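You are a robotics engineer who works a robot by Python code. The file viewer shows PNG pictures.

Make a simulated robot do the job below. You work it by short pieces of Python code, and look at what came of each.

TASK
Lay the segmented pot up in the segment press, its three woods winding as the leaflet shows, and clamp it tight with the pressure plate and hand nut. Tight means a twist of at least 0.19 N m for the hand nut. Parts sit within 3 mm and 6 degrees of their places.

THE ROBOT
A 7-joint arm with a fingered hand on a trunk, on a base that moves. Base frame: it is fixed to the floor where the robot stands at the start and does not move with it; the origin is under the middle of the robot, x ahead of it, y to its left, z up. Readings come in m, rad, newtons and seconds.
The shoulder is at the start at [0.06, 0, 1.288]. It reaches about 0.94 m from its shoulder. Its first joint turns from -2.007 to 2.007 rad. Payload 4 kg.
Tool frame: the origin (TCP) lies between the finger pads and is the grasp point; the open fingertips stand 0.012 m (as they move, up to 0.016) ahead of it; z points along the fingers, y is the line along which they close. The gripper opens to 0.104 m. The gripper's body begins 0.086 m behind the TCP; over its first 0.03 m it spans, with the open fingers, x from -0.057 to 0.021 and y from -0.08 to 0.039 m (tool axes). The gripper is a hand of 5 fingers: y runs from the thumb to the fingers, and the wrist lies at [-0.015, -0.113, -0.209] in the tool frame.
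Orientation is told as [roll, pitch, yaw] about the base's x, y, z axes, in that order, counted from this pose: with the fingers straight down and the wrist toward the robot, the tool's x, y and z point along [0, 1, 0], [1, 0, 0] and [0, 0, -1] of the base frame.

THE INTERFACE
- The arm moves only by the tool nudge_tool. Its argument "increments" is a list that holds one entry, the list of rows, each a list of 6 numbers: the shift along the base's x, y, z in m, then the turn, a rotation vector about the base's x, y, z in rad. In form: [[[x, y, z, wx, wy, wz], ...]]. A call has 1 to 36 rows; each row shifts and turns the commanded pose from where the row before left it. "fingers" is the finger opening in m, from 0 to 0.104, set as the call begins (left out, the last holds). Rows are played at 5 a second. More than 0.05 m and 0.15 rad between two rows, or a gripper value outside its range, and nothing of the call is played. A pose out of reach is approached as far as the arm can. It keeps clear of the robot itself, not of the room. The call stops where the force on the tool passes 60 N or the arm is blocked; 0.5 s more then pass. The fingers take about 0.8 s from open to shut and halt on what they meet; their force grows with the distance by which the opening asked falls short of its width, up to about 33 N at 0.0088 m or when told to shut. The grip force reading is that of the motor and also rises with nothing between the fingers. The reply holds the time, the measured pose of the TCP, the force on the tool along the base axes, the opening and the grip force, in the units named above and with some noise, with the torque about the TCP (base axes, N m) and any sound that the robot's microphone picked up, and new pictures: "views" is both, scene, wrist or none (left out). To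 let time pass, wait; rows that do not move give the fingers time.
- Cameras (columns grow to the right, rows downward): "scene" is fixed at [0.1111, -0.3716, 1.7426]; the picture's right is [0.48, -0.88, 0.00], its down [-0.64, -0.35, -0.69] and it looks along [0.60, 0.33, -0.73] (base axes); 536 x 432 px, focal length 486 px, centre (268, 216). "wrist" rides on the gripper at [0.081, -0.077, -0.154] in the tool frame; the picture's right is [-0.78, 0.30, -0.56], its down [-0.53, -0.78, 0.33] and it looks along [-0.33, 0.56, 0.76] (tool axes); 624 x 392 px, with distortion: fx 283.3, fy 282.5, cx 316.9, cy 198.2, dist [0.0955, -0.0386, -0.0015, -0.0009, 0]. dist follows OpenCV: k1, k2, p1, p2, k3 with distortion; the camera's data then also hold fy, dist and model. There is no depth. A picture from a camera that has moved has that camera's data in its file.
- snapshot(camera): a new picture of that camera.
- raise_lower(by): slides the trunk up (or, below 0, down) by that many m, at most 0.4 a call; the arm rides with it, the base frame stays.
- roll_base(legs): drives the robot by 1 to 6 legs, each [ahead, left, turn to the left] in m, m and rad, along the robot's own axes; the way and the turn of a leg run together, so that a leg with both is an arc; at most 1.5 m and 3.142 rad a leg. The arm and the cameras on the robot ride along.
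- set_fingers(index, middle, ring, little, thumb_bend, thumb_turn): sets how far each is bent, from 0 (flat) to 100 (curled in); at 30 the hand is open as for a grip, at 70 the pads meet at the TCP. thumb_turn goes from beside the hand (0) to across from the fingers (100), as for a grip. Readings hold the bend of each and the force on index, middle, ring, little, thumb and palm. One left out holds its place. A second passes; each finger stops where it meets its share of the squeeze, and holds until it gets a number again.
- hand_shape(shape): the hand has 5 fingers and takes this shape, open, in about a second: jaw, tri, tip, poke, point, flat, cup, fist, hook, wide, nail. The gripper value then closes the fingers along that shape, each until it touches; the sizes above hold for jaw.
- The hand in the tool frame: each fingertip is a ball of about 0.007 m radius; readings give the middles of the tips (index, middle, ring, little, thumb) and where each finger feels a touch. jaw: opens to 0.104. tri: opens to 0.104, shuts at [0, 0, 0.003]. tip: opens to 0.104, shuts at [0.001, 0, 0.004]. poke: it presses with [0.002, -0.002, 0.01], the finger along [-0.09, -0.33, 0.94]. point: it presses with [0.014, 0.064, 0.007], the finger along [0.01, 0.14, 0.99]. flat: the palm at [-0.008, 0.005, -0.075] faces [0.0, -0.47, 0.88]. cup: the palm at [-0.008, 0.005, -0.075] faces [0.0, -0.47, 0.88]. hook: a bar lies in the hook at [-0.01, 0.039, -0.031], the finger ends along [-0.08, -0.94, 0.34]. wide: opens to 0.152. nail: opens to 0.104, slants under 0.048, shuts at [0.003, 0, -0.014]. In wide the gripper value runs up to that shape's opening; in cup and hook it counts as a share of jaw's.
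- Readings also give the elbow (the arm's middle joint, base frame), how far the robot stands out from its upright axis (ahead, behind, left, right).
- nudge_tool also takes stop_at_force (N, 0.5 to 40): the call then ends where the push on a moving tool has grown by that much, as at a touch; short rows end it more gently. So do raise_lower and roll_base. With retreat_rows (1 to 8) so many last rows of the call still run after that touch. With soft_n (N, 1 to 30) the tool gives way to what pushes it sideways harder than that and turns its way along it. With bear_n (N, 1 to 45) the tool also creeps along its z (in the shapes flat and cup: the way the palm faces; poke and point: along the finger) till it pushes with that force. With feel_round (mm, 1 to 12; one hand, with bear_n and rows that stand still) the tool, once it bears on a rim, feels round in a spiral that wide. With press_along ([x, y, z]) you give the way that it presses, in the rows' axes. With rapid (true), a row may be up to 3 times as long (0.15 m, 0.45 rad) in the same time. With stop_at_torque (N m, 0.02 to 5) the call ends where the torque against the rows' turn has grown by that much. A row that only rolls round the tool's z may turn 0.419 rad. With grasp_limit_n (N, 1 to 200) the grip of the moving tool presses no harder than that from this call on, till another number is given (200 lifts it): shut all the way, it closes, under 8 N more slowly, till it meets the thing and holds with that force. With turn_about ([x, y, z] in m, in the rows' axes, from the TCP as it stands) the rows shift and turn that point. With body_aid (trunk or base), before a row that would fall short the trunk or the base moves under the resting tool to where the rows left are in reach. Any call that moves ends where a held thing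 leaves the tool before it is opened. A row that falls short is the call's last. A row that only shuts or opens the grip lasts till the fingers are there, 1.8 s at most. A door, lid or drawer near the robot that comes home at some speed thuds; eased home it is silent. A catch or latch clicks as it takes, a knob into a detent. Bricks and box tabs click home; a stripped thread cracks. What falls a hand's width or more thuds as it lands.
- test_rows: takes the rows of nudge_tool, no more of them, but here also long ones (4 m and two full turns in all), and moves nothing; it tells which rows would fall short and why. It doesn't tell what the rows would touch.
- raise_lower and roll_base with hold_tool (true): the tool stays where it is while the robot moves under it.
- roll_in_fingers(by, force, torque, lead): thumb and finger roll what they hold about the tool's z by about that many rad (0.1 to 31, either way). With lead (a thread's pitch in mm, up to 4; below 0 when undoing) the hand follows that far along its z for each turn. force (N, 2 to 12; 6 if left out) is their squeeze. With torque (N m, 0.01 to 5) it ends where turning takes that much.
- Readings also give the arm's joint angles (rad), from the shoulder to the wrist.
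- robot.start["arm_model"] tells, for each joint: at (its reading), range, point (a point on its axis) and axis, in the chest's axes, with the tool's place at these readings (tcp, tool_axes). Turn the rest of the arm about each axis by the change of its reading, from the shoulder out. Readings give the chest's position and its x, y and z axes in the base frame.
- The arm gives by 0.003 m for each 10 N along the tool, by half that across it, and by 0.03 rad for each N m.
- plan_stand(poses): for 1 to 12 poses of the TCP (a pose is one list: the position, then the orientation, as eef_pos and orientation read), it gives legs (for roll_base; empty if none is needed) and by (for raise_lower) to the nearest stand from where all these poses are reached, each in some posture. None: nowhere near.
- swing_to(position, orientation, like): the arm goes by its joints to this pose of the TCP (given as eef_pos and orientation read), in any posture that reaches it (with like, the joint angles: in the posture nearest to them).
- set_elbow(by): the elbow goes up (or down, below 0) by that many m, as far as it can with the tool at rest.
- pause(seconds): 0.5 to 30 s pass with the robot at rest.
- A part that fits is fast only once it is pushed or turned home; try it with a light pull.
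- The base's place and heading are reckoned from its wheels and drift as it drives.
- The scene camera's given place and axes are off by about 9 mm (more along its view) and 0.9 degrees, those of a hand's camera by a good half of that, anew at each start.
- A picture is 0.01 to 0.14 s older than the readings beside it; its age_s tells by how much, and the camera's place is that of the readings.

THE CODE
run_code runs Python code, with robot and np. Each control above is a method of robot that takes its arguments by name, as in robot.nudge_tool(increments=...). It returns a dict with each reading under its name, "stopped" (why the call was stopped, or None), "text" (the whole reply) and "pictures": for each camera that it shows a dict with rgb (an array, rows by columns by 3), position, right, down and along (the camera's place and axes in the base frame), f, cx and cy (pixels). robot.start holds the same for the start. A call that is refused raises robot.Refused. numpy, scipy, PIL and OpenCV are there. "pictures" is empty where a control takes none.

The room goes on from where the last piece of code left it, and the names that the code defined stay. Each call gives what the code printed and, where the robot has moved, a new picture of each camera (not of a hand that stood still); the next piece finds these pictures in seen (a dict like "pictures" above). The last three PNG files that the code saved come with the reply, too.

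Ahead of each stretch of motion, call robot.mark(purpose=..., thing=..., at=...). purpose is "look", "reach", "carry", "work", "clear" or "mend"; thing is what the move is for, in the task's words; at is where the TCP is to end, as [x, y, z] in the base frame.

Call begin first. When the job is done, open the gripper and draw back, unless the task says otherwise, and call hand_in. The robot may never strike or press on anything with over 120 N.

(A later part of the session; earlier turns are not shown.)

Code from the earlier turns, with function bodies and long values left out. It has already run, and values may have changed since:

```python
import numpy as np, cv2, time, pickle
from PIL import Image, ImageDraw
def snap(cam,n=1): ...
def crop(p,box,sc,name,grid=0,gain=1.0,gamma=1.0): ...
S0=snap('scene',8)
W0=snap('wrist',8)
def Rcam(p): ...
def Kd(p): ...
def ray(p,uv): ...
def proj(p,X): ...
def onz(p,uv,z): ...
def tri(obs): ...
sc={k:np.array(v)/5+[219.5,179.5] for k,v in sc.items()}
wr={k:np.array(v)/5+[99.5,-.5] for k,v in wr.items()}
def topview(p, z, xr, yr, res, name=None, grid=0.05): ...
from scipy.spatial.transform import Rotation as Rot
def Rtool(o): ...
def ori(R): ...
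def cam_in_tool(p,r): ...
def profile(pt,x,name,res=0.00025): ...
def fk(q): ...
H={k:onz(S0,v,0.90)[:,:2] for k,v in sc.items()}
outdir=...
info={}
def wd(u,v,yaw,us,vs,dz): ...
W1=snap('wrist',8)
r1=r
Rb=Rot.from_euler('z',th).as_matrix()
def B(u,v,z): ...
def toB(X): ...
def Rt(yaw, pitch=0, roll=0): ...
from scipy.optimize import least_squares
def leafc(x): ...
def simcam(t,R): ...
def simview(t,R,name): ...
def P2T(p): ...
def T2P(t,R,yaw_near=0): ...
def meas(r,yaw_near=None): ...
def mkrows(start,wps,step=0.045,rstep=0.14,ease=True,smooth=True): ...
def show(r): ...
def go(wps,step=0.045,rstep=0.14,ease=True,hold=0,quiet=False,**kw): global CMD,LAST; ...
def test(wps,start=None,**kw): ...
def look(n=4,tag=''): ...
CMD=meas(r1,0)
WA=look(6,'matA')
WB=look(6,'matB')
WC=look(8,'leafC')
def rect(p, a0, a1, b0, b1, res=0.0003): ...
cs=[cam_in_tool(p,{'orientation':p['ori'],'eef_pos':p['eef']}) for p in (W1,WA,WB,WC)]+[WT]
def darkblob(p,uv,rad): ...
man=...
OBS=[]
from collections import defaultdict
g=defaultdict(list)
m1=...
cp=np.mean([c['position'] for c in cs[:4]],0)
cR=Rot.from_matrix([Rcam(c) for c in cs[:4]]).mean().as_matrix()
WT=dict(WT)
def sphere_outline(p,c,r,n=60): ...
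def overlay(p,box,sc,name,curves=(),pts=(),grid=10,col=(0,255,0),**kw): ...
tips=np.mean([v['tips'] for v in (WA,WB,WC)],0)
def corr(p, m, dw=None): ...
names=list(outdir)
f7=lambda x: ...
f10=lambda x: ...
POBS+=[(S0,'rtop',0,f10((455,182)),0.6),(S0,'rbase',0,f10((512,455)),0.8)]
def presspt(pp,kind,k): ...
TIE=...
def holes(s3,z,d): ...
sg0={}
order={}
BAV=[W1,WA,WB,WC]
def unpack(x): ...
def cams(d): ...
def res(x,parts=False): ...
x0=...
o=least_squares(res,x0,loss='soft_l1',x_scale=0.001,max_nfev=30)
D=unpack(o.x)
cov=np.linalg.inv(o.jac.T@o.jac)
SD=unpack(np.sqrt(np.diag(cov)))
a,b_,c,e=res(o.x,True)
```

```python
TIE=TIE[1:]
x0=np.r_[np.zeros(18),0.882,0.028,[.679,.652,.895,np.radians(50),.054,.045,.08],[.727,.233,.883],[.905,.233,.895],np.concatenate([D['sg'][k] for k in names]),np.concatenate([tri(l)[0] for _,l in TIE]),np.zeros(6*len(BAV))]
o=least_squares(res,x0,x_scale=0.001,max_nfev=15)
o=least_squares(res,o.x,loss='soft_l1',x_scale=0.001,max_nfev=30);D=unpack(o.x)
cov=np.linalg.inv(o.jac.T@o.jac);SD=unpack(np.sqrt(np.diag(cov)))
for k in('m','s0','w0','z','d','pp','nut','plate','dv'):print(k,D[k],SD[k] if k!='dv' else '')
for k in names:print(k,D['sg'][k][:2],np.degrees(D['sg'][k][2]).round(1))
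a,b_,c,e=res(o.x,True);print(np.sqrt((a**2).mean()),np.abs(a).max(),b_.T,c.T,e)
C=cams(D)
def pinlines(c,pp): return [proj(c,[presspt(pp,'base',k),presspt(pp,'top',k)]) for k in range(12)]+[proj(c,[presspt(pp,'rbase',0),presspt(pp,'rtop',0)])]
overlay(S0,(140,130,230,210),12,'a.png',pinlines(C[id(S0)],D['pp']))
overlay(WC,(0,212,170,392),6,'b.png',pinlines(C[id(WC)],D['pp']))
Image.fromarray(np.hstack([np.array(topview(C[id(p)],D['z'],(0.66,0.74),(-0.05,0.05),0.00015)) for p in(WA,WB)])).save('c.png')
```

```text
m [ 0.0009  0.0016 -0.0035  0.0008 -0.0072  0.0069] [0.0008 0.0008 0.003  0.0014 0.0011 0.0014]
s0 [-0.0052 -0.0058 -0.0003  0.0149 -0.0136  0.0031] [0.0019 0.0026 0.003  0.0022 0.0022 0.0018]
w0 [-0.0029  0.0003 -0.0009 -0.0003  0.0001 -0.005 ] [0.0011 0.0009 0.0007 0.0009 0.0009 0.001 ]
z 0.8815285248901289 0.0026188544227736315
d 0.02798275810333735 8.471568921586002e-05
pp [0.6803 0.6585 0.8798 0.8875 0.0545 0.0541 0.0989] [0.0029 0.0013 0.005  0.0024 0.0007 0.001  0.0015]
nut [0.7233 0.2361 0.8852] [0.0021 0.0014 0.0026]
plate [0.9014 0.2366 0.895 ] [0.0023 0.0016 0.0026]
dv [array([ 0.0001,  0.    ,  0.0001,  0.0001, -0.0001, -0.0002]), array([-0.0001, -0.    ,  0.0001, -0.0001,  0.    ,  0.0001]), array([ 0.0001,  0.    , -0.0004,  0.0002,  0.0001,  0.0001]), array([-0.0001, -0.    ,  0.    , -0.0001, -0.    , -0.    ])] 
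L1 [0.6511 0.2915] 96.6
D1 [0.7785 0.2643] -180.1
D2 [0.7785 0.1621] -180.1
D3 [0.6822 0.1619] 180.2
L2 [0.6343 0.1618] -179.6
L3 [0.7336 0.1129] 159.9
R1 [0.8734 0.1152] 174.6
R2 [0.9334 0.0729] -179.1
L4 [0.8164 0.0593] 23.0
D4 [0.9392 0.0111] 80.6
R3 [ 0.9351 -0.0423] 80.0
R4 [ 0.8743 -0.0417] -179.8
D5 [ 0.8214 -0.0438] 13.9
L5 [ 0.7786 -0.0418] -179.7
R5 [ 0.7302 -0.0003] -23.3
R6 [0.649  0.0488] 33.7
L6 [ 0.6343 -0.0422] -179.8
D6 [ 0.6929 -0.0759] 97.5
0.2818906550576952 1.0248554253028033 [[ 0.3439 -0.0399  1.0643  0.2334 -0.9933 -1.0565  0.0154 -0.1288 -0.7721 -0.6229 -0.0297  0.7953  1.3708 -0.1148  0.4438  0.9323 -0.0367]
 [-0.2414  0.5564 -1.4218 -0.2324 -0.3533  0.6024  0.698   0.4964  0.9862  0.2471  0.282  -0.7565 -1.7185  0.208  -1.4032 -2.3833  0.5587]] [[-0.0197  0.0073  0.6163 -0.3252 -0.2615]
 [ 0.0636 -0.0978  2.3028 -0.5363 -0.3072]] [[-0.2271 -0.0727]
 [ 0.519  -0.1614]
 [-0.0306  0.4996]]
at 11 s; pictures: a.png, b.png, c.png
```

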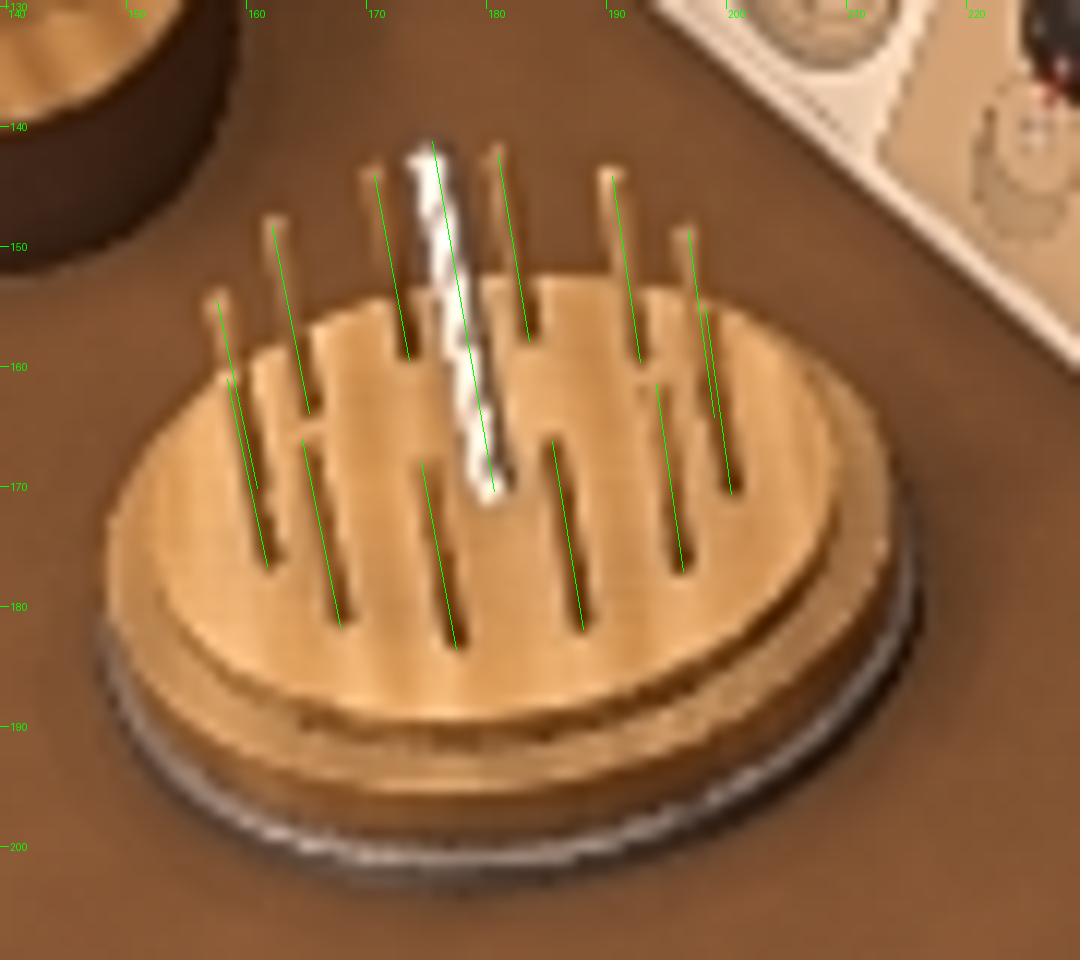

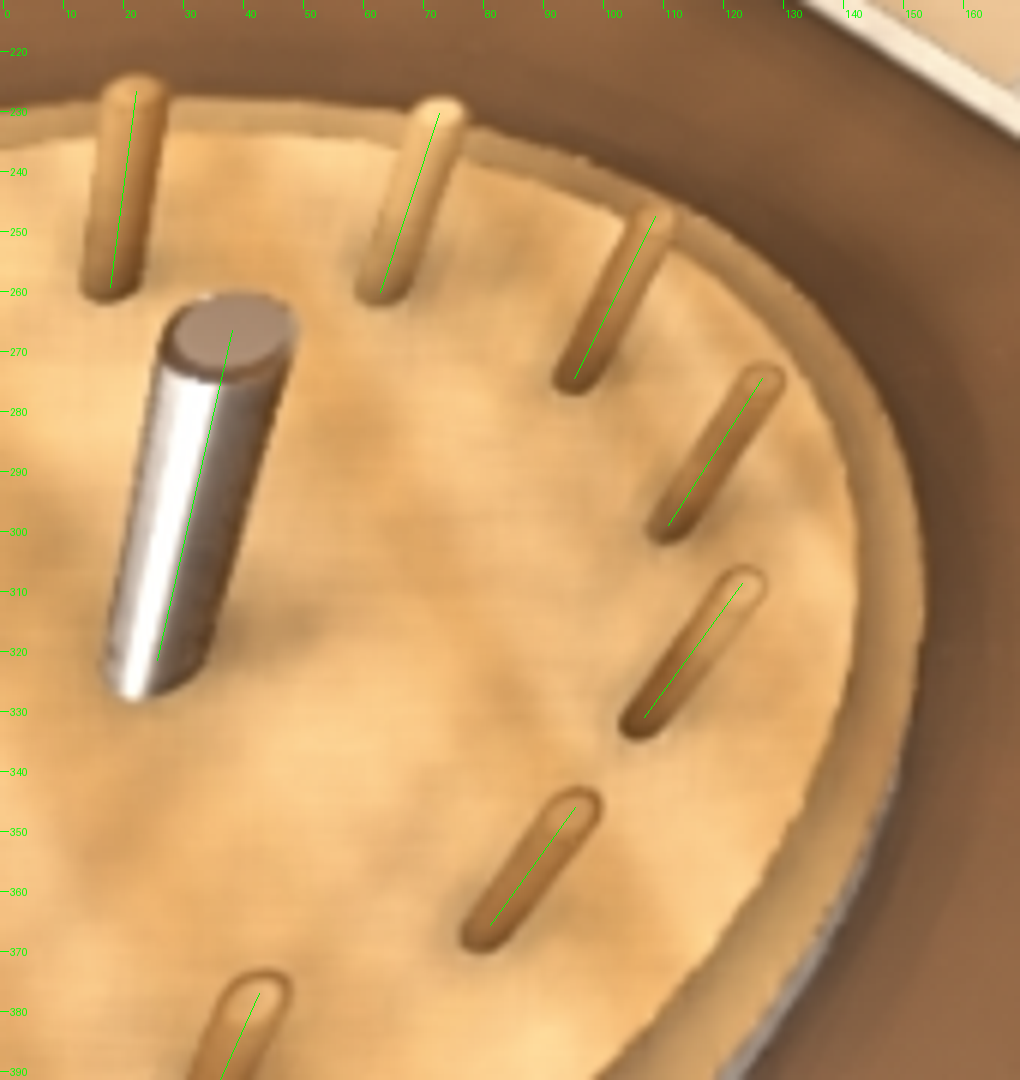

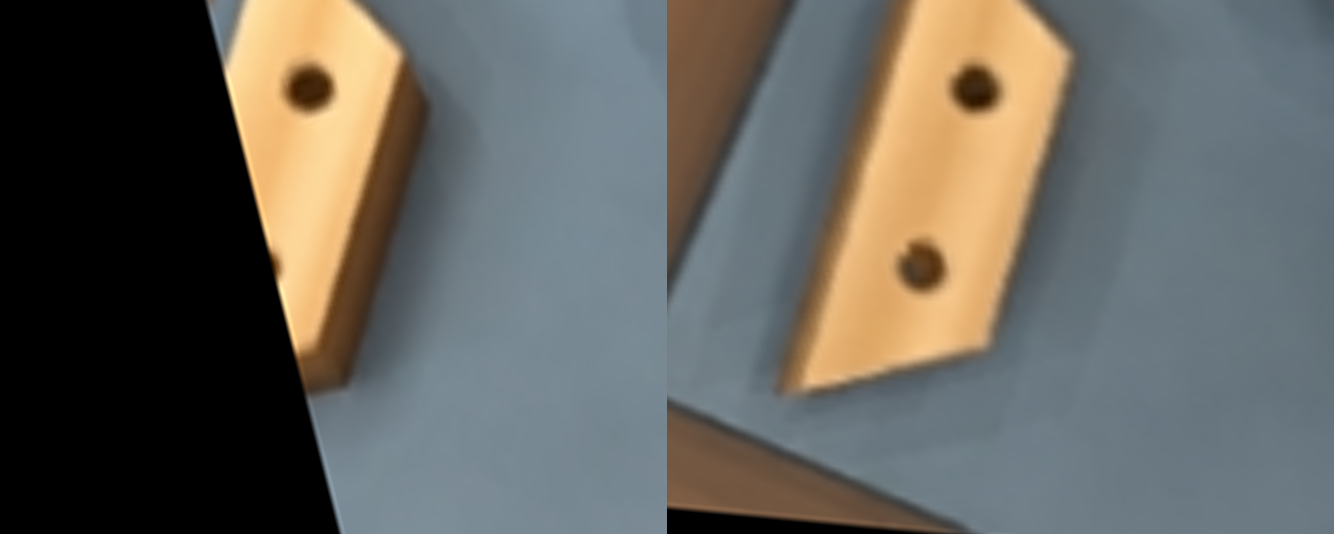

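```python
def sample(img,uv):
    uv=np.asarray(uv,np.float32);sh=uv.shape[:-1]
    a=cv2.remap(img,uv[...,0].reshape(sh[0],-1),uv[...,1].reshape(sh[0],-1),cv2.INTER_CUBIC,borderMode=cv2.BORDER_REPLICATE)
    return a.reshape(sh+(3,))
from scipy.ndimage import gaussian_filter1d
def findedges(p,X,X2,rad=2.5,mask=None,minc=5):
    uv=proj(p,X);t=proj(p,X2)-uv;t/=np.linalg.norm(t,axis=1,keepdims=True)+1e-12;n=np.c_[-t[:,1],t[:,0]]
    ss=np.arange(-rad-1.5,rad+1.51,0.125)
    img=p['rgb'].astype(np.float32)
    prof=np.mean([sample(img,uv[:,None]+ss[None,:,None]*n[:,None]+k*t[:,None]) for k in(-.6,0,.6)],0)
    g=np.linalg.norm(gaussian_filter1d(prof,3,axis=1,order=1),axis=2)*8
    gi=g*np.exp(-0.5*(ss/(rad*1.2))**2);gi[:,np.abs(ss)>rad]=0
    lm=np.zeros_like(g,bool);lm[:,1:-1]=(g[:,1:-1]>=g[:,:-2])&(g[:,1:-1]>g[:,2:]);gi[~lm]=0
    i=gi.argmax(1).clip(1,len(ss)-2);r_=np.arange(len(i))
    a,b,c=g[r_,i-1],g[r_,i],g[r_,i+1];off=ss[i]+0.125*np.clip(0.5*(a-c)/(a-2*b+c-1e-9),-1,1)
    ok=(gi[r_,i]>0)&(b>minc)&(uv[:,0]>3)&(uv[:,0]<img.shape[1]-4)&(uv[:,1]>3)&(uv[:,1]<img.shape[0]-4)
    if mask is not None:
        ii=np.round(uv).astype(int);ok&=~mask[ii[:,1].clip(0,mask.shape[0]-1),ii[:,0].clip(0,mask.shape[1]-1)]
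    return uv+off[:,None]*n,n,ok*np.clip(b/25,0.3,1)
AP=0.05226
def segedges(dim,cam):
    # local frame: x = outward, y = tangent, z up, origin mid between holes on the top face. cam: camera in local frame
    a,b,h,gap,rh,hs=dim;T=np.tan(np.pi/6)
    c=np.array([[a,-((AP+a)*T-gap)],[a,(AP+a)*T-gap],[-b,(AP-b)*T-gap],[-b,-((AP-b)*T-gap)]])
    P=[];Q=[];L=[];vis=[]
    for i in range(4):
        e=c[(i+1)%4]-c[i];vis.append(np.array([e[1],-e[0]])@(cam[:2]-c[i])/np.linalg.norm(e))
    for i in range(4):
        p0,p1=c[i],c[(i+1)%4];n=[24,9,15,9][i];s_=np.linspace(.08,.92,n)[:,None];xy=p0+(p1-p0)*s_;dxy=(p1-p0)*.01
        for z,use,lab in((0,not(0<vis[i]<0.02),'t'),(-h,vis[i]>0.02,'b')):
            P.append(np.c_[xy,np.full(n,z)]);Q.append(np.c_[xy+dxy,np.full(n,z)]);L+=[use]*n
        z=-h*np.array([.25,.5,.75]);P.append(np.c_[np.tile(p0,(3,1)),z]);Q.append(np.c_[np.tile(p0,(3,1)),z+.0005]);L+=[(vis[i]>0.02)!=(vis[i-1]>0.02) and max(vis[i],vis[i-1])>0.04]*3
    t=np.linspace(0,2*np.pi,16,endpoint=False)
    for y in(hs/2,-hs/2):
        P.append(np.c_[rh*np.cos(t),y+rh*np.sin(t),0*t]);Q.append(np.c_[rh*np.cos(t+.05),y+rh*np.sin(t+.05),0*t]);L+=[True]*16
    return np.vstack(P),np.vstack(Q),np.array(L)
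def segT(s3,z): return Rb@Rot.from_euler('z',s3[2]).as_matrix(),B(s3[0],s3[1],z)
def fitdims(lst,dim):
    x=np.r_[dim,np.concatenate([D['sg'][k] for k,_ in lst])]
    for it in range(4):
        E=[]
        for j,(k,ps) in enumerate(lst):
            R,t=segT(x[6+3*j:9+3*j],D['z'])
            for p in ps:
                c=C[id(p)];cl=R.T@(c['position']-t);P,Q,L=segedges(x[:6],cl)
                uv,n,w=findedges(c,P@R.T+t,Q@R.T+t,2.5 if it<2 else 1.2);E.append((j,c,cl,uv,n,w*L))
        def f(x):
            o=[]
            for j,c,cl,uv,n,w in E:
                R,t=segT(x[6+3*j:9+3*j],D['z']);P,_,_=segedges(x[:6],cl);o.append(((proj(c,P@R.T+t)-uv)*n).sum(1)*w)
            return np.concatenate(o)
        o=least_squares(f,x,loss='cauchy',f_scale=0.3,x_scale=.001,max_nfev=10);x=o.x
    print(x[:6],np.median(np.abs(o.fun[o.fun!=0])));return x
xx=fitdims([('L1',[WB]),('L2',[WA,W1]),('D3',[WA,WB,W1]),('D1',[WA,WB]),('R6',[WA,W1]),('L3',[WA,W1]),('L4',[WA,W1])],[.012,.012,.018,.0003,.0036,.028])
DIM=xx[:6]
def segdraw(c,R,t,dim=None):
    P,Q,L=segedges(DIM if dim is None else dim,R.T@(c['position']-t));return proj(c,P[L]@R.T+t)
overlay(W1,(30,20,230,160),7,'a.png',pts=np.vstack([segdraw(C[id(W1)],*segT(D['sg'][k],D['z'])) for k in names]))
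```

```text
[0.0126 0.0124 0.018  0.0003 0.0034 0.028 ] 0.10702220258893486
at 11 s; pictures: a.png
```

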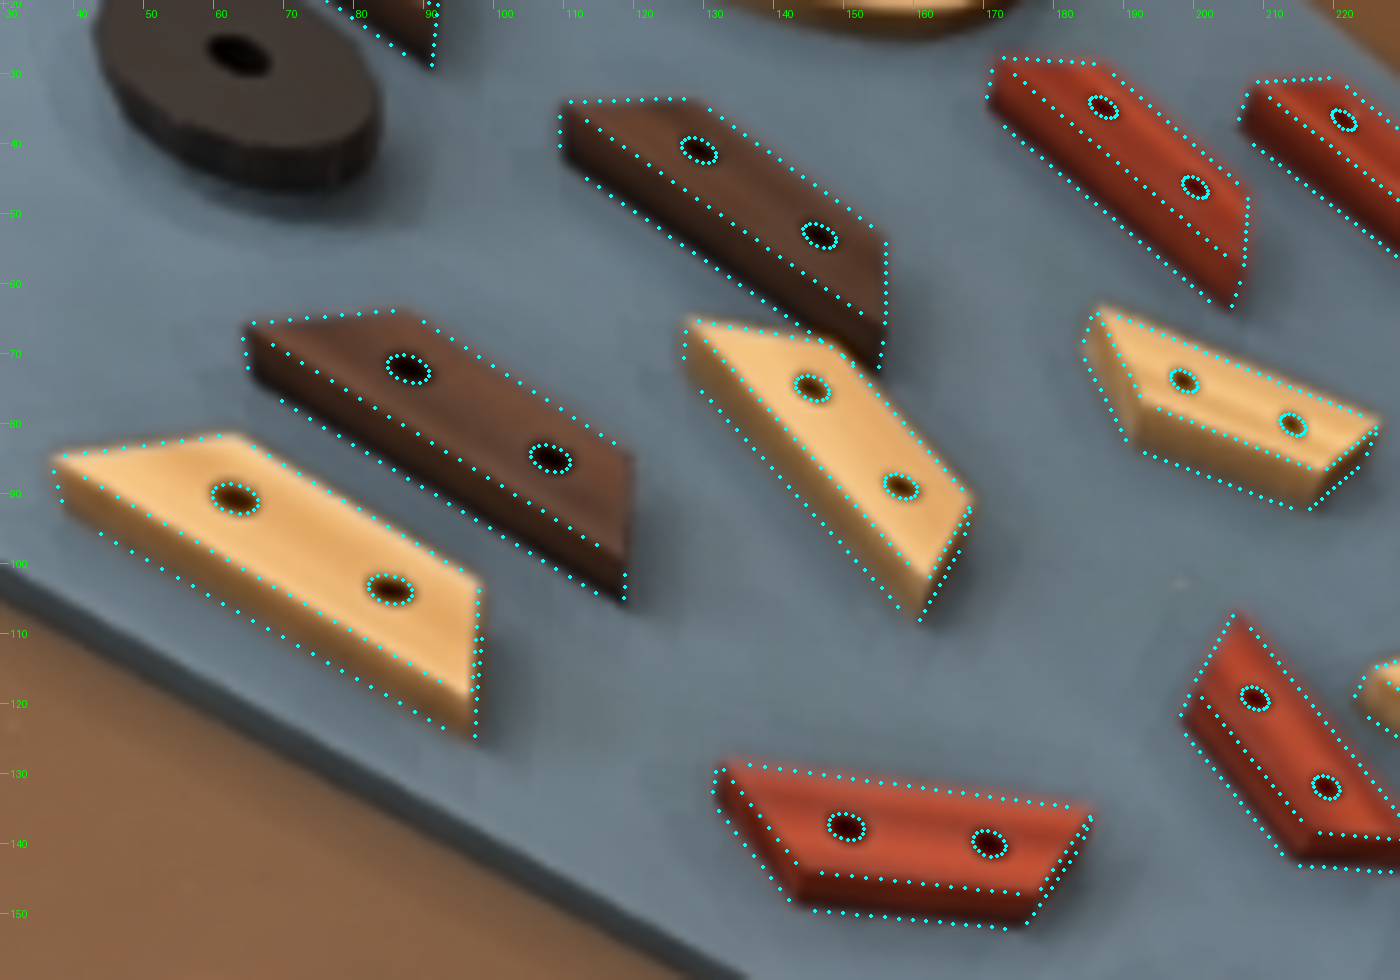

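```python
def cyl_edges(cam,c,r,z0,z1,n=10,top=True,base=True,ch=0.0):
    d=cam[:2]-c;Dd=np.linalg.norm(d);a0=np.arctan2(d[1],d[0]);da=np.arccos(min(r/Dd,1))
    P=[];Q=[]
    zs=np.linspace(z0+.1*(z1-z0),z1-.06*(z1-z0),n)
    for sgn in(1,-1):
        xy=c+r*np.array([np.cos(a0+sgn*da),np.sin(a0+sgn*da)])
        P.append(np.c_[np.tile(xy,(n,1)),zs]);Q.append(np.c_[np.tile(xy,(n,1)),zs+.0005])
    def arc(t,z,r):
        P.append(np.c_[c[0]+r*np.cos(t),c[1]+r*np.sin(t),z+0*t]);Q.append(np.c_[c[0]+r*np.cos(t+.05),c[1]+r*np.sin(t+.05),z+0*t])
    if top:arc(a0+np.pi+np.linspace(-.9,.9,5),z1,r-ch)
    if base:arc(a0+np.linspace(-.9,.9,5),z0,r)
    return np.vstack(P),np.vstack(Q)
def circ(c,r,z,n=72):
    t=np.linspace(0,2*np.pi,n,endpoint=False)
    return np.c_[c[0]+r*np.cos(t),c[1]+r*np.sin(t),z+0*t],np.c_[c[0]+r*np.cos(t+.01),c[1]+r*np.sin(t+.01),z+0*t]
def pressedges(pp,pd,cam):
    # bench frame. pp: u,v,z,a0 ; pd: R,hp,hr,rp,rr,rdisc
    u,v,z,a0=pp;R,hp,hr,rp,rr,rd=pd;P=[];Q=[];I=[]
    for k in range(12):
        a=a0+k*np.pi/6;p_,q_=cyl_edges(cam,np.array([u+R*np.cos(a),v+R*np.sin(a)]),rp,z,z+hp,ch=0.0004);P.append(p_);Q.append(q_);I+=[k]*len(p_)
    p_,q_=cyl_edges(cam,np.array([u,v]),rr,z,z+hr,n=16,ch=0.0006);P.append(p_);Q.append(q_);I+=[12]*len(p_)
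    p_,q_=circ((u,v),rd,z);P.append(p_);Q.append(q_);I+=[13]*len(p_)
    return np.vstack(P),np.vstack(Q),np.array(I)
c=C[id(WC)];cl=toB(c['position'])
print(np.linalg.norm(toB(onz(c,f7([(1000,660),(300,155),(800,1130)]),D['pp'][2]))[:,:2]-D['pp'][:2],axis=1))
rd=np.linalg.norm(toB(onz(c,f7([(1000,660)]),D['pp'][2]))[0,:2]-D['pp'][:2])
x=np.r_[D['pp'][:4],0.054,0.099,0.003,0.005,rd]
for it in range(4):
    P,Q,I=pressedges(x[:4],np.r_[0.0541,x[4:]],cl);uv,n,w=findedges(c,P@Rb.T,Q@Rb.T,2 if it<2 else 1.2,minc=3)
    o=least_squares(lambda x:((proj(c,pressedges(x[:4],np.r_[0.0541,x[4:]],cl)[0]@Rb.T)-uv)*n).sum(1)*w,x,loss='cauchy',f_scale=.3,x_scale=.001);x=o.x
print(x,np.median(np.abs(o.fun[w>0])));PP=x[:4].copy();PD=np.r_[0.0541,x[4:]]
overlay(WC,(0,212,170,392),6,'b.png',pts=proj(c,pressedges(PP,PD,cl)[0]@Rb.T))
MNT=D['m'].copy();WTc=corr(WT,MNT)
profile(dict(WTc,rgb=WC['rgb']),0.009,'a.png',0.0002);profile(dict(WTc,rgb=WC['rgb']),0.0,'c.png',0.0002)
```

```text
[0.0782 0.0788 0.0776]
[0.6791 0.6578 0.8841 0.8837 0.0527 0.0973 0.003  0.005  0.0774] 0.10998304558930985
at 11 s; pictures: b.png, a.png, c.png
```

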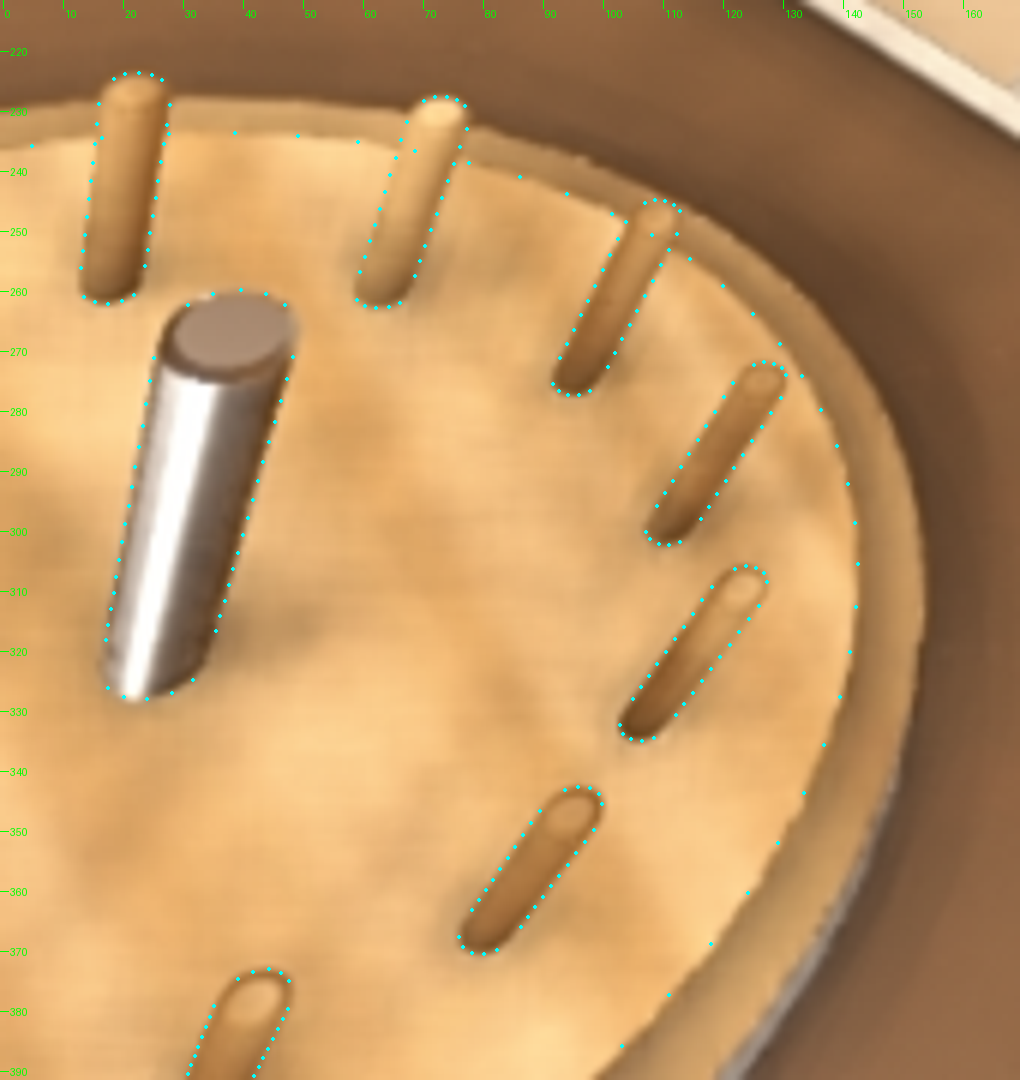

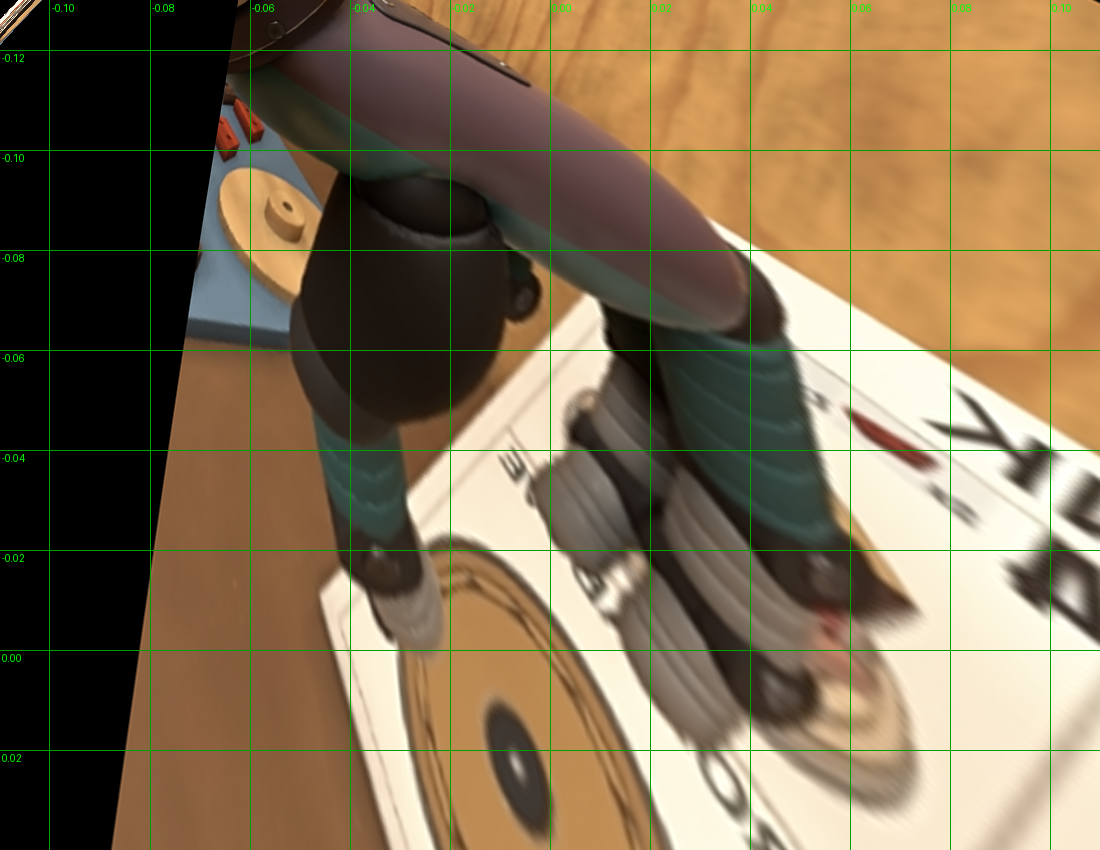

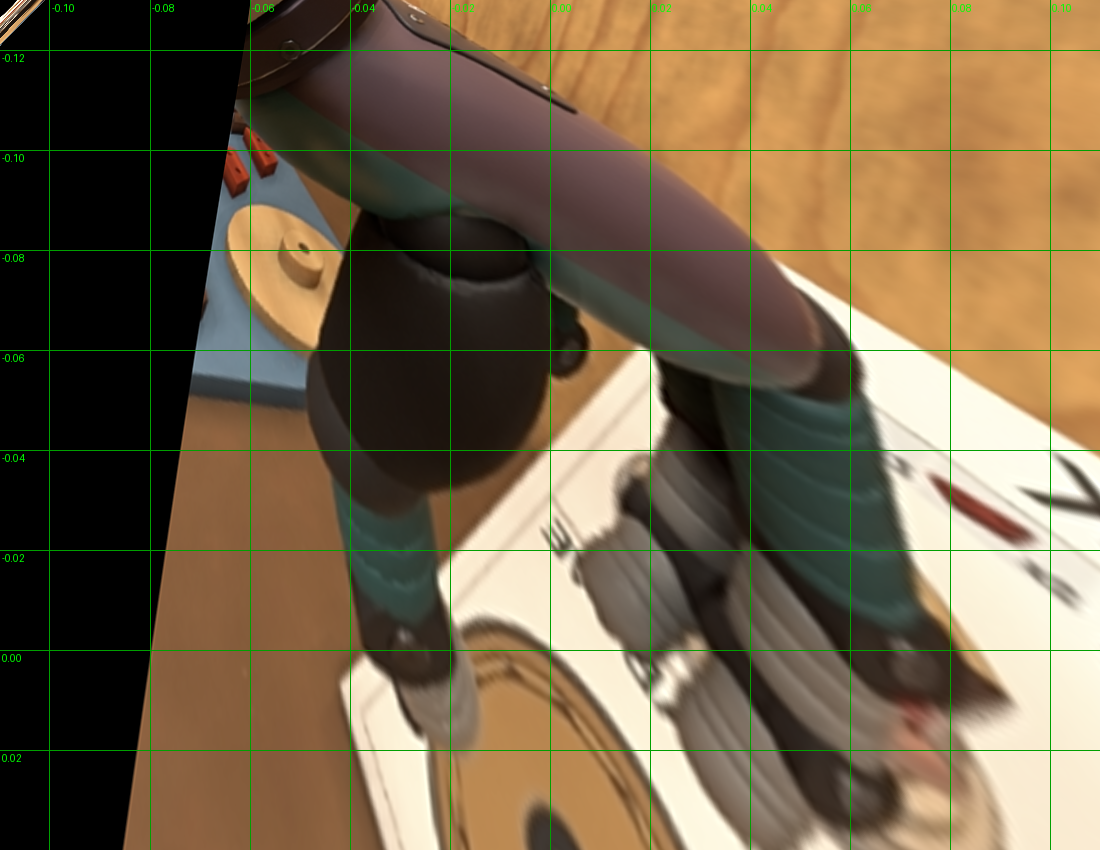

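```python
print(test([(0.651,0.2915,1.04,96.6,0,0)]))
robot.mark(purpose='reach',thing='light segment',at=[float(x) for x in B(.651,.2915,.879)])
r=go([(0.651,0.2915,1.04,96.6,0,0)])
WD=look(6,'L1hi')
print(r['elbow'],r['trunk travel left (down, up)'])
r=robot.raise_lower(by=-0.115);LAST=r;CMD[2]-=0.115;show(r);print(r['elbow'],r['trunk travel left (down, up)'],r['robot x, y, heading'])
WE=look(6,'L1lo')
for p,nm in((WD,'a.png'),(WE,'b.png')):
    c=corr(p,MNT)
    overlay(p,(0,0,624,392),2.4,nm,pts=np.vstack([segdraw(c,*segT(D['sg'][k],D['z'])) for k in ('L1','D1','D2','D3','L2')]),grid=50)
```

```text
every row is in reach
fingertips at the last pose, as now bent (base frame): [[0.711, 0.034, 1.038], [0.729, 0.029, 1.038], [0.735, -0.005, 1.097], [0.745, -0.01, 1.104], [0.706, -0.015, 1.039]]
t 14.4 stop: None | pose [ 0.6493  0.2923  1.0421 96.6667 -0.      0.1719] | F [0.8, 0.4, 0.7] T [0.0, -0.02, 0.02] | w 0.0345 gf 0.2 ff [0.0, 0.0, 0.0, 0.0, 0.0, 0.0] | q [0.557, 0.927, 0.682, 1.716, 0.147, 0.766, -1.874]
    ["joints allow a turn about the tool's z of: [6.283, -2.443]"]
[0.4429, -0.1269, 1.4971] [-0.868, 0.122]
t 16.4 stop: None | pose [ 0.6508  0.2914  0.9257 96.6667 -0.      0.1719] | F [-0.4, -0.3, -0.3] T [0.01, 0.02, 0.03] | w 0.0345 gf 0.0 ff [0.1, 0.0, 0.0, 0.0, 0.0, 0.0] | q [0.557, 0.927, 0.682, 1.716, 0.147, 0.768, -1.874]
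[0.4439, -0.1282, 1.3861] [-0.753, 0.237] [0.2357, 0.1305, -0.419]
at 16 s; pictures: scene, wrist, a.png, b.png
```

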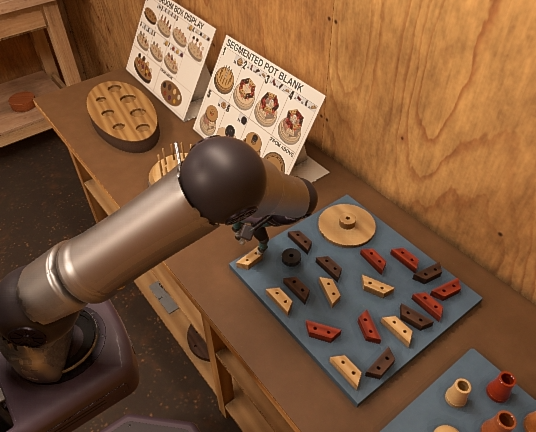

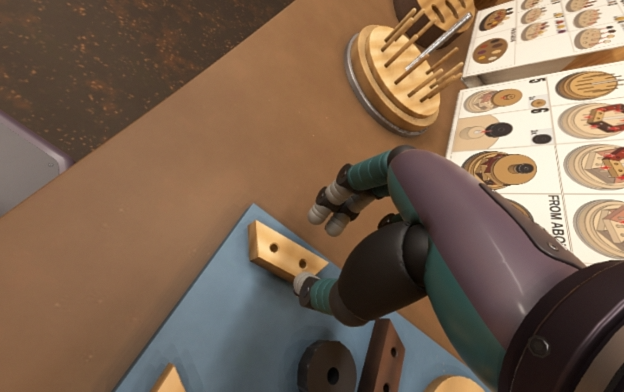

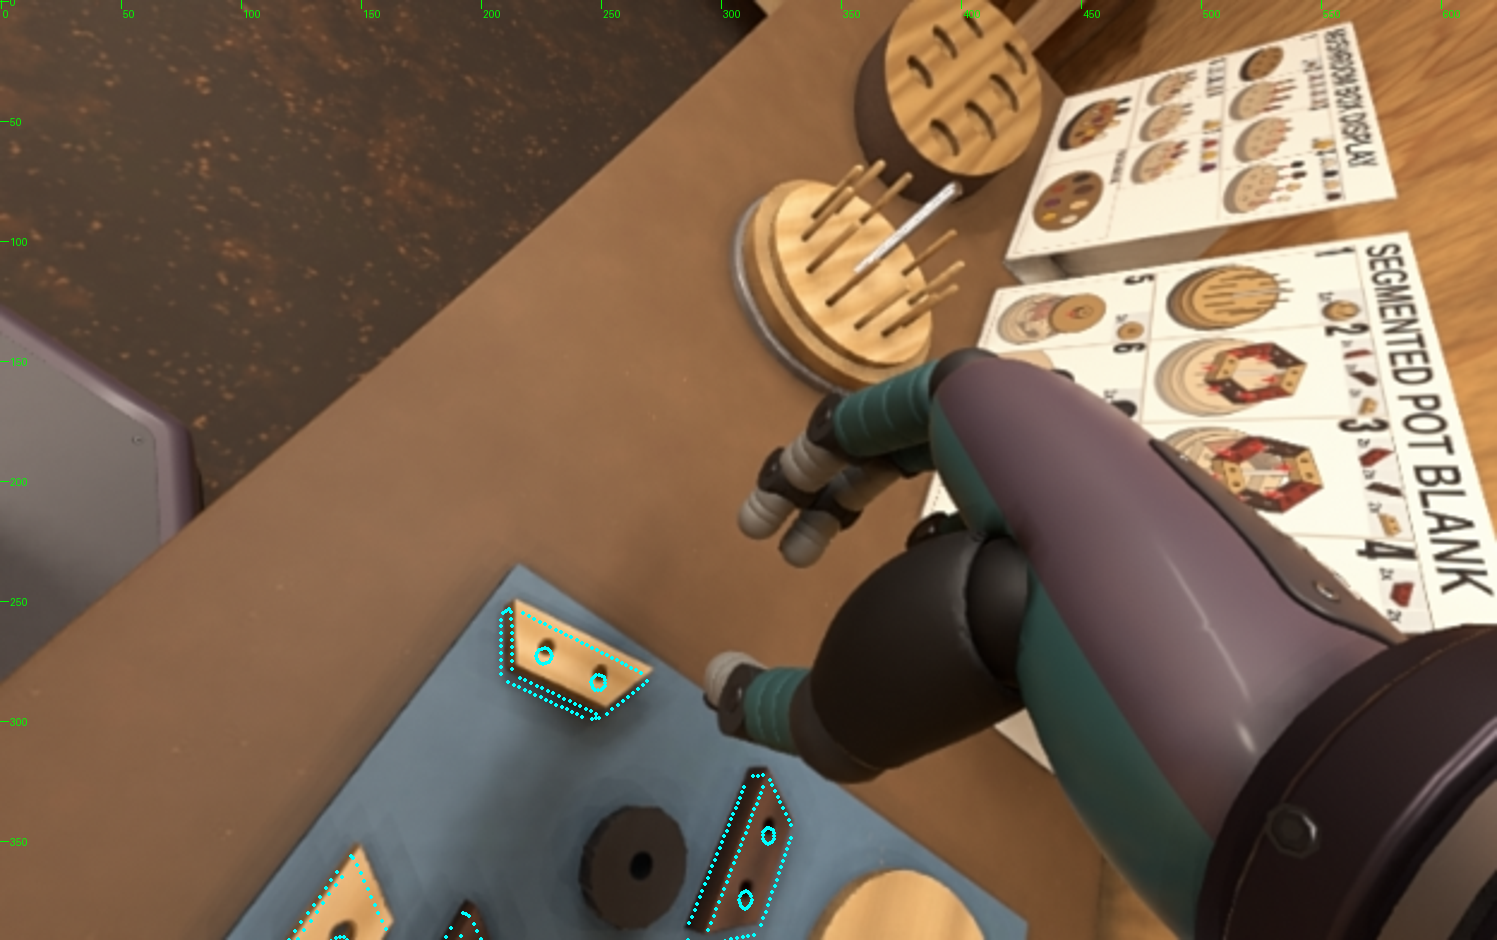

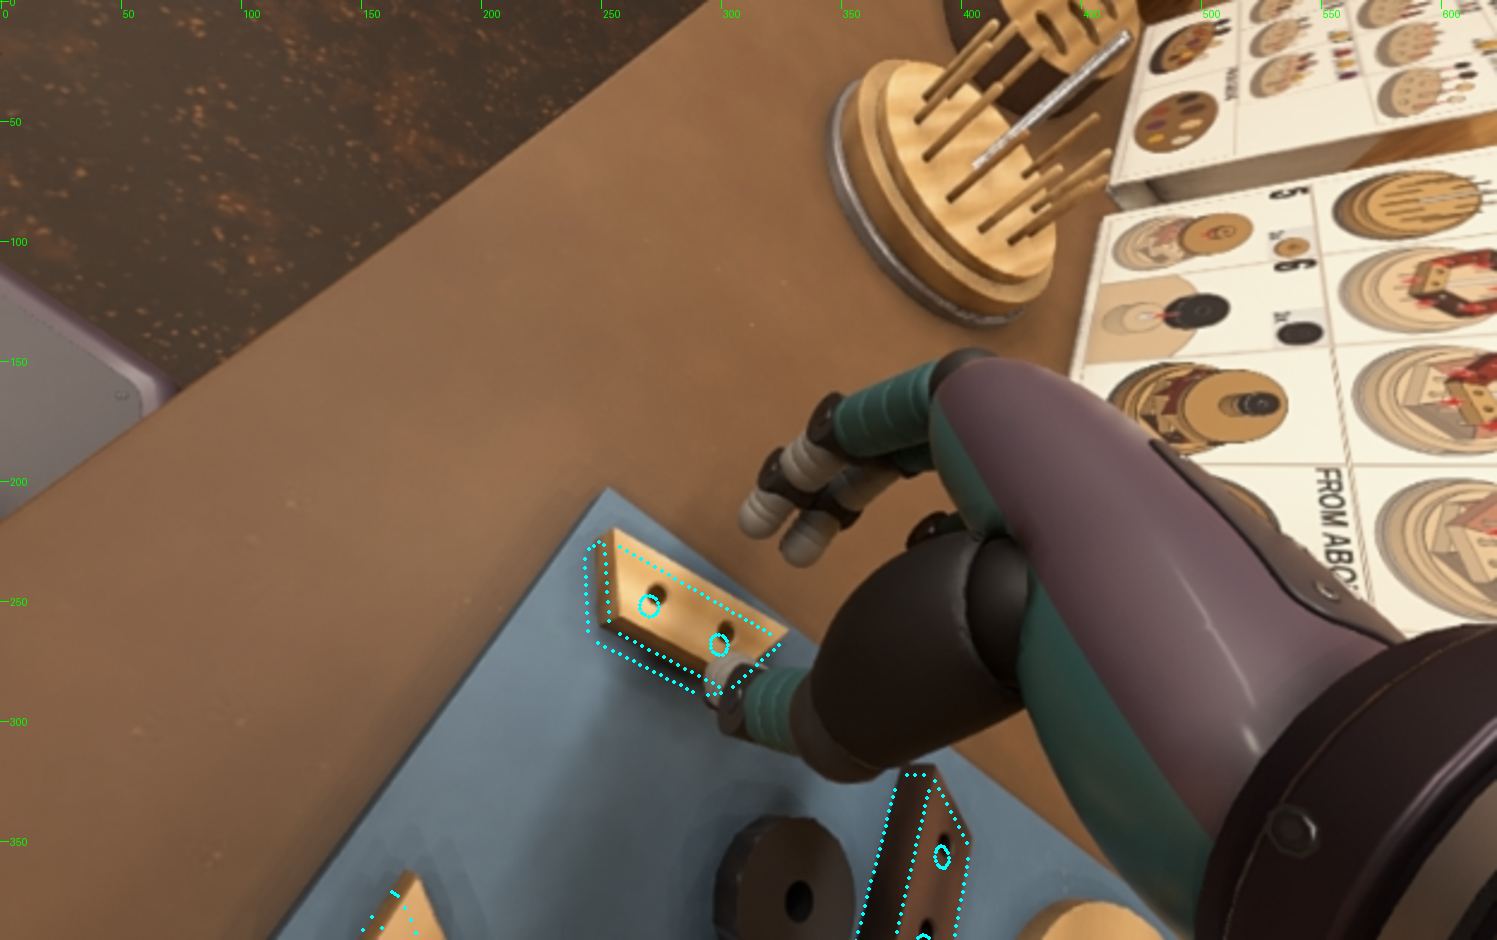

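```python
m2=[(WD,{'L1':[(546,646),(600,672)],'D1':[(768,826),(746,889)],'nut':[(641,864)]}),(WE,{'L1':[(657,594),(726,631)],'D1':[(945,845),None],'nut':[(799,901)]})]
for p,dd in m2:
    for k,l in dd.items():
        for i,uv in enumerate(l):
            if uv is None: continue
            uv=np.array(uv)/2.4-.5
            X=onz(p,uv,0.885)[0]; rad=0.0032*283/((X-p['position'])@p['along'])*(1.4 if k in('nut','plate') else 1)
            u2,ra,c=darkblob(p,uv,rad); OBS.append((p,k,i,u2)); print(k,i,uv,u2)
POBS+=[(WD,'rtop',0,np.array((955,188))/2.4-.5,1.0),(WE,'rtop',0,np.array((1125,38))/2.4-.5,1.0),(WD,'rbase',0,np.array((858,268))/2.4-.5,1.0),(WE,'rbase',0,np.array((976,165))/2.4-.5,1.0)]
BAV=[W1,WA,WB,WC,WD,WE]
x0=np.r_[o_x,np.zeros(12)] if 'o_x' in globals() else np.r_[D['m'],D['s0'],D['w0'],D['z'],D['d'],D['pp'],D['nut'],D['plate'],np.concatenate([D['sg'][k] for k in names]),np.concatenate(D['tie']),np.zeros(36)]
o=least_squares(res,x0,x_scale=0.001,max_nfev=8)
o=least_squares(res,o.x,loss='soft_l1',x_scale=0.001,max_nfev=15);D=unpack(o.x)
cov=np.linalg.inv(o.jac.T@o.jac);SD=unpack(np.sqrt(np.diag(cov)))
for k in('m','s0','w0','z','d','pp','nut','plate','dv'):print(k,D[k],SD[k] if k!='dv' else '')
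a,b_,c,e=res(o.x,True);print(np.sqrt((a**2).mean()),np.abs(a).max(),a[-9:].T,b_.T,c.T,e)
print(D['sg']['L1'])
C=cams(D)
```

```text
L1 0 [227.     268.6667] [227.4346 269.2763]
L1 1 [249.5 279.5] [249.7625 280.2172]
D1 0 [319.5    343.6667] [319.9502 344.0297]
D1 1 [310.3333 369.9167] [310.4243 370.3382]
nut 0 [266.5833 359.5   ] [266.7776 360.5316]
L1 0 [273.25 247.  ] [273.5802 247.4062]
L1 1 [302.     262.4167] [302.1825 263.1278]
D1 0 [393.25   351.5833] [393.2039 351.5271]
nut 0 [332.4167 374.9167] [332.477  375.2806]
m [ 0.0004  0.0011 -0.0077  0.0015 -0.007   0.0054] [0.0007 0.0006 0.001  0.0012 0.0009 0.0009]
s0 [-0.0054 -0.0039  0.0028  0.015  -0.0133  0.0047] [0.0018 0.0021 0.0024 0.002  0.0022 0.0014]
w0 [-0.0016  0.0008 -0.0009 -0.0001  0.0002 -0.0051] [0.0007 0.0008 0.0007 0.0009 0.0009 0.001 ]
z 0.8851082810222934 0.0013728613592375015
d 0.027937413115192912 7.995564956033388e-05
pp [0.6761 0.6592 0.8862 0.8886 0.0538 0.0533 0.0972] [0.0007 0.0007 0.002  0.0022 0.0003 0.0007 0.0011]
nut [0.7208 0.238  0.8887] [0.0005 0.0004 0.0014]
plate [0.8985 0.2387 0.8986] [0.0006 0.0006 0.0015]
dv [array([ 0.0002,  0.    ,  0.0002,  0.0001, -0.0002, -0.0003]), array([-0.0003,  0.    ,  0.0002,  0.    ,  0.0001,  0.0001]), array([ 0.0002, -0.    , -0.0004,  0.0002,  0.    ,  0.0001]), array([-0.    , -0.    ,  0.0001, -0.0002, -0.0001,  0.0001]), array([ 0.0004,  0.0001,  0.0001,  0.0001, -0.0003, -0.    ]), array([-0.0009, -0.0001, -0.0001, -0.0001,  0.0002,  0.0001])] 
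0.30251650443368555 1.078383592341197 [[ 0.0264  0.3128  0.1116  0.285  -0.1101 -1.0784 -0.8013  0.4389  0.2354]
 [ 0.0509  0.2363  0.0616 -0.3459 -0.184  -0.2463  0.9011 -0.4417 -0.0029]] [[ 0.3793 -0.0178  1.0558  0.1935 -1.0511 -1.1092 -0.0135 -0.2692 -0.8824 -0.7261 -0.141   0.6672  1.2192  0.0677  0.3231  0.5408 -0.3885  0.56
   0.2471  0.545   0.1633]
 [-0.3416  0.5231 -1.4022 -0.1832 -0.301   0.6319  0.6867  0.2988  0.8356  0.1386  0.2029 -0.8208 -1.7814  0.7597 -1.505  -2.5608 -0.068   0.0237
  -0.3384  2.0965  1.5735]] [[-0.0029  0.0011  0.4647 -0.1536 -0.3163]
 [ 0.0093 -0.0143  2.349  -0.7896 -0.1621]] [[0.1988 0.3102]
 [0.6712 0.0792]
 [0.2693 0.1763]]
[0.6486 0.2934 1.6907]
at 16 s; pictures: none, as the robot has not moved
```

```python
print(seen['wrist']['position'],WE['position'],seen['wrist']['along'],WE['along'])
poly=np.array([(930,360),(965,340),(1020,355),(1090,385),(1150,430),(1400,635),(1497,615),(1497,940),(1190,940),(1095,850),(1015,715),(880,785),(830,790),(780,755),(715,740),(695,690),(715,650),(760,650),(805,660),(830,590),(800,575),(770,550),(730,530),(750,470),(810,395),(840,388)])/2.4
MOPEN=cv2.dilate(cv2.fillPoly(np.zeros((392,624),np.uint8),[np.round(poly).astype(np.int32)],1),np.ones((5,5),np.uint8))>0
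from scipy.sparse import lil_matrix
def gn(f,x,iters=4,eps=1e-6,fs=None,npri=0):
    for it in range(iters):
        r0=f(x);J=np.empty((len(r0),len(x)))
        for j in range(len(x)):
            xx=x.copy();xx[j]+=eps;J[:,j]=(f(xx)-r0)/eps
        w=np.ones(len(r0))
        dx=np.zeros(len(x))
        for k in range(8):
            if fs:
                rr=r0+J@dx;w=1/(1+(rr/fs)**2)
                if npri:w[-npri:]=1
            Hh=J.T@(J*w[:,None]);dx=-np.linalg.solve(Hh+1e-6*np.eye(len(x)),J.T@(r0*w))
        x=x+dx
    return x,f(x),np.linalg.inv(Hh+1e-6*np.eye(len(x)))
def edgeBA(views,x,segviews,pressviews,rounds=3,sig=0.5):
    nv=len(views)
    def un(x): return x[:6],x[6],x[7:11],np.r_[AP/np.cos(np.pi/12),x[11:16]],x[16:70].reshape(18,3),x[70:].reshape(nv,6)
    for it in range(rounds):
        m,z,pp,pd,sg,dv=un(x);E=[]
        for i,p in enumerate(views):
            c=corr(p,m,dv[i]);items=[]
            if any(p is q for q in segviews):
                PL=[];J=[];UV=[];N=[];Wt=[]
                for j in range(18):
                    R,t=segT(sg[j],z);cl=R.T@(c['position']-t)
                    if (t-c['position'])@c['along']<0.6*np.linalg.norm(cl):continue
                    P,Q,L=segedges(DIM,cl);uv,n,w=findedges(c,P@R.T+t,Q@R.T+t,1.5 if it==0 else 1.0,MOPEN);k=(w*L)>0
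                    if k.sum()<20:continue
                    PL.append(P[k]);J+=[j]*k.sum();UV.append(uv[k]);N.append(n[k]);Wt.append(w[k])
                items.append(('s',np.vstack(PL),np.array(J),np.vstack(UV),np.vstack(N),np.concatenate(Wt)))
            if any(p is q for q in pressviews):
                cl=toB(c['position']);P,Q,I=pressedges(pp,pd,cl);uv,n,w=findedges(c,P@Rb.T,Q@Rb.T,1.5 if it==0 else 1.0,MOPEN,minc=3)
                items.append(('p',cl,None,uv,n,w))
            E.append(items)
        cache={}
        def f(x):
            m,z,pp,pd,sg,dv=un(x);o=[]
            for i,p in enumerate(views):
                c=corr(p,m,dv[i])
                for kind,P,J,uv,n,w in E[i]:
                    if kind=='s':
                        a=sg[J,2];X=np.c_[sg[J,0]+np.cos(a)*P[:,0]-np.sin(a)*P[:,1],sg[J,1]+np.sin(a)*P[:,0]+np.cos(a)*P[:,1],z+P[:,2]]
                    else:
                        key=(i,pp.tobytes(),pd.tobytes())
                        if key not in cache:cache[key]=pressedges(pp,pd,P)[0]
                        X=cache[key]
                    o.append(((proj(c,X@Rb.T)-uv)*n).sum(1)*w/sig)
            o+=[m/([.005]*3+[.006]*3),(dv/([.0003]*3+[.0005]*3)).ravel()]
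            return np.concatenate(o)
        x,r_,cov=gn(f,x,1,fs=0.7,npri=6+6*nv)
    print('med',np.median(np.abs(r_[r_!=0]))*sig);return un(x),un(np.sqrt(np.diag(cov))),x
x=np.r_[D['m'],D['z'],D['pp'][:3],0.885,PD[1:],np.concatenate([D['sg'][k] for k in names]),np.concatenate(D['dv'])]
t0=time.time();(m,z,pp,pd,sg,dv),sd,XB=edgeBA(BAV,x,[W1,WA,WB,WD,WE],[WC,WD,WE],4);print(time.time()-t0)
print(m,sd[0]);print(z,sd[1]);print(pp,sd[2]);print(pd);print(dv)
for k,s_ in zip(names,sg):print(k,s_[:2],np.degrees(s_[2]).round(1))
wt=corr(WT,m);print(proj(wt,tips[[0,1,4]])-np.array([[315.8,215.7],[334,227.8],[304.5,283.5]]))
c=corr(WE,m,dv[5]);overlay(WE,(330,0,490,150),7,'a.png',pts=proj(c,pressedges(pp,pd,toB(c['position']))[0]@Rb.T))
overlay(WE,(230,200,350,310),9,'b.png',pts=segdraw(c,*segT(sg[0],z)))
```

```text
[ 0.6148 -0.0413  1.0816] [ 0.6148 -0.0413  1.0816] [ 0.4797  0.4335 -0.7629] [ 0.4797  0.4335 -0.7629]
med 0.11959315299969114
4.761160612106323
[-0.0023  0.0023 -0.0046  0.0001 -0.0062  0.0061] [0.0013 0.001  0.0017 0.0008 0.0006 0.0009]
0.8799980629874056 0.00236330687483888
[0.6772 0.6594 0.8823 0.8828] [0.0007 0.0003 0.0024 0.0013]
[0.0541 0.0535 0.097  0.003  0.0049 0.0777]
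[[-0.0001 -0.      0.0003  0.0001 -0.0004 -0.0003]
 [-0.0001 -0.0001  0.0002 -0.     -0.0001 -0.    ]
 [ 0.0003  0.0003 -0.0004  0.0004 -0.0001  0.    ]
 [-0.0002 -0.0002  0.0002 -0.0002 -0.0001  0.    ]
 [ 0.0007  0.0002  0.     -0.0001 -0.0006 -0.0005]
 [-0.0007 -0.0002 -0.0003 -0.0005  0.0003  0.0008]]
L1 [0.6492 0.2937] 96.8
D1 [0.7766 0.2659] -179.9
D2 [0.7766 0.1638] -179.8
D3 [0.6804 0.1637] 180.1
L2 [0.6322 0.1637] -179.9
L3 [0.7318 0.1146] 160.4
R1 [0.8722 0.1168] 175.0
R2 [0.9319 0.0744] -178.8
L4 [0.8151 0.061 ] 23.0
D4 [0.9377 0.0125] 80.4
R3 [ 0.9334 -0.0411] 79.7
R4 [ 0.8731 -0.0402] -179.6
D5 [ 0.82   -0.0423] 14.1
L5 [ 0.7772 -0.0405] -179.7
R5 [0.729 0.001] -23.6
R6 [0.6473 0.0505] 33.4
L6 [ 0.6326 -0.0406] -179.9
D6 [ 0.6912 -0.0746] 97.9
[[ 3.7634 -1.3921]
 [ 4.6887 -1.5436]
 [ 4.6878 -0.3924]]
at 16 s; pictures: a.png, b.png
```

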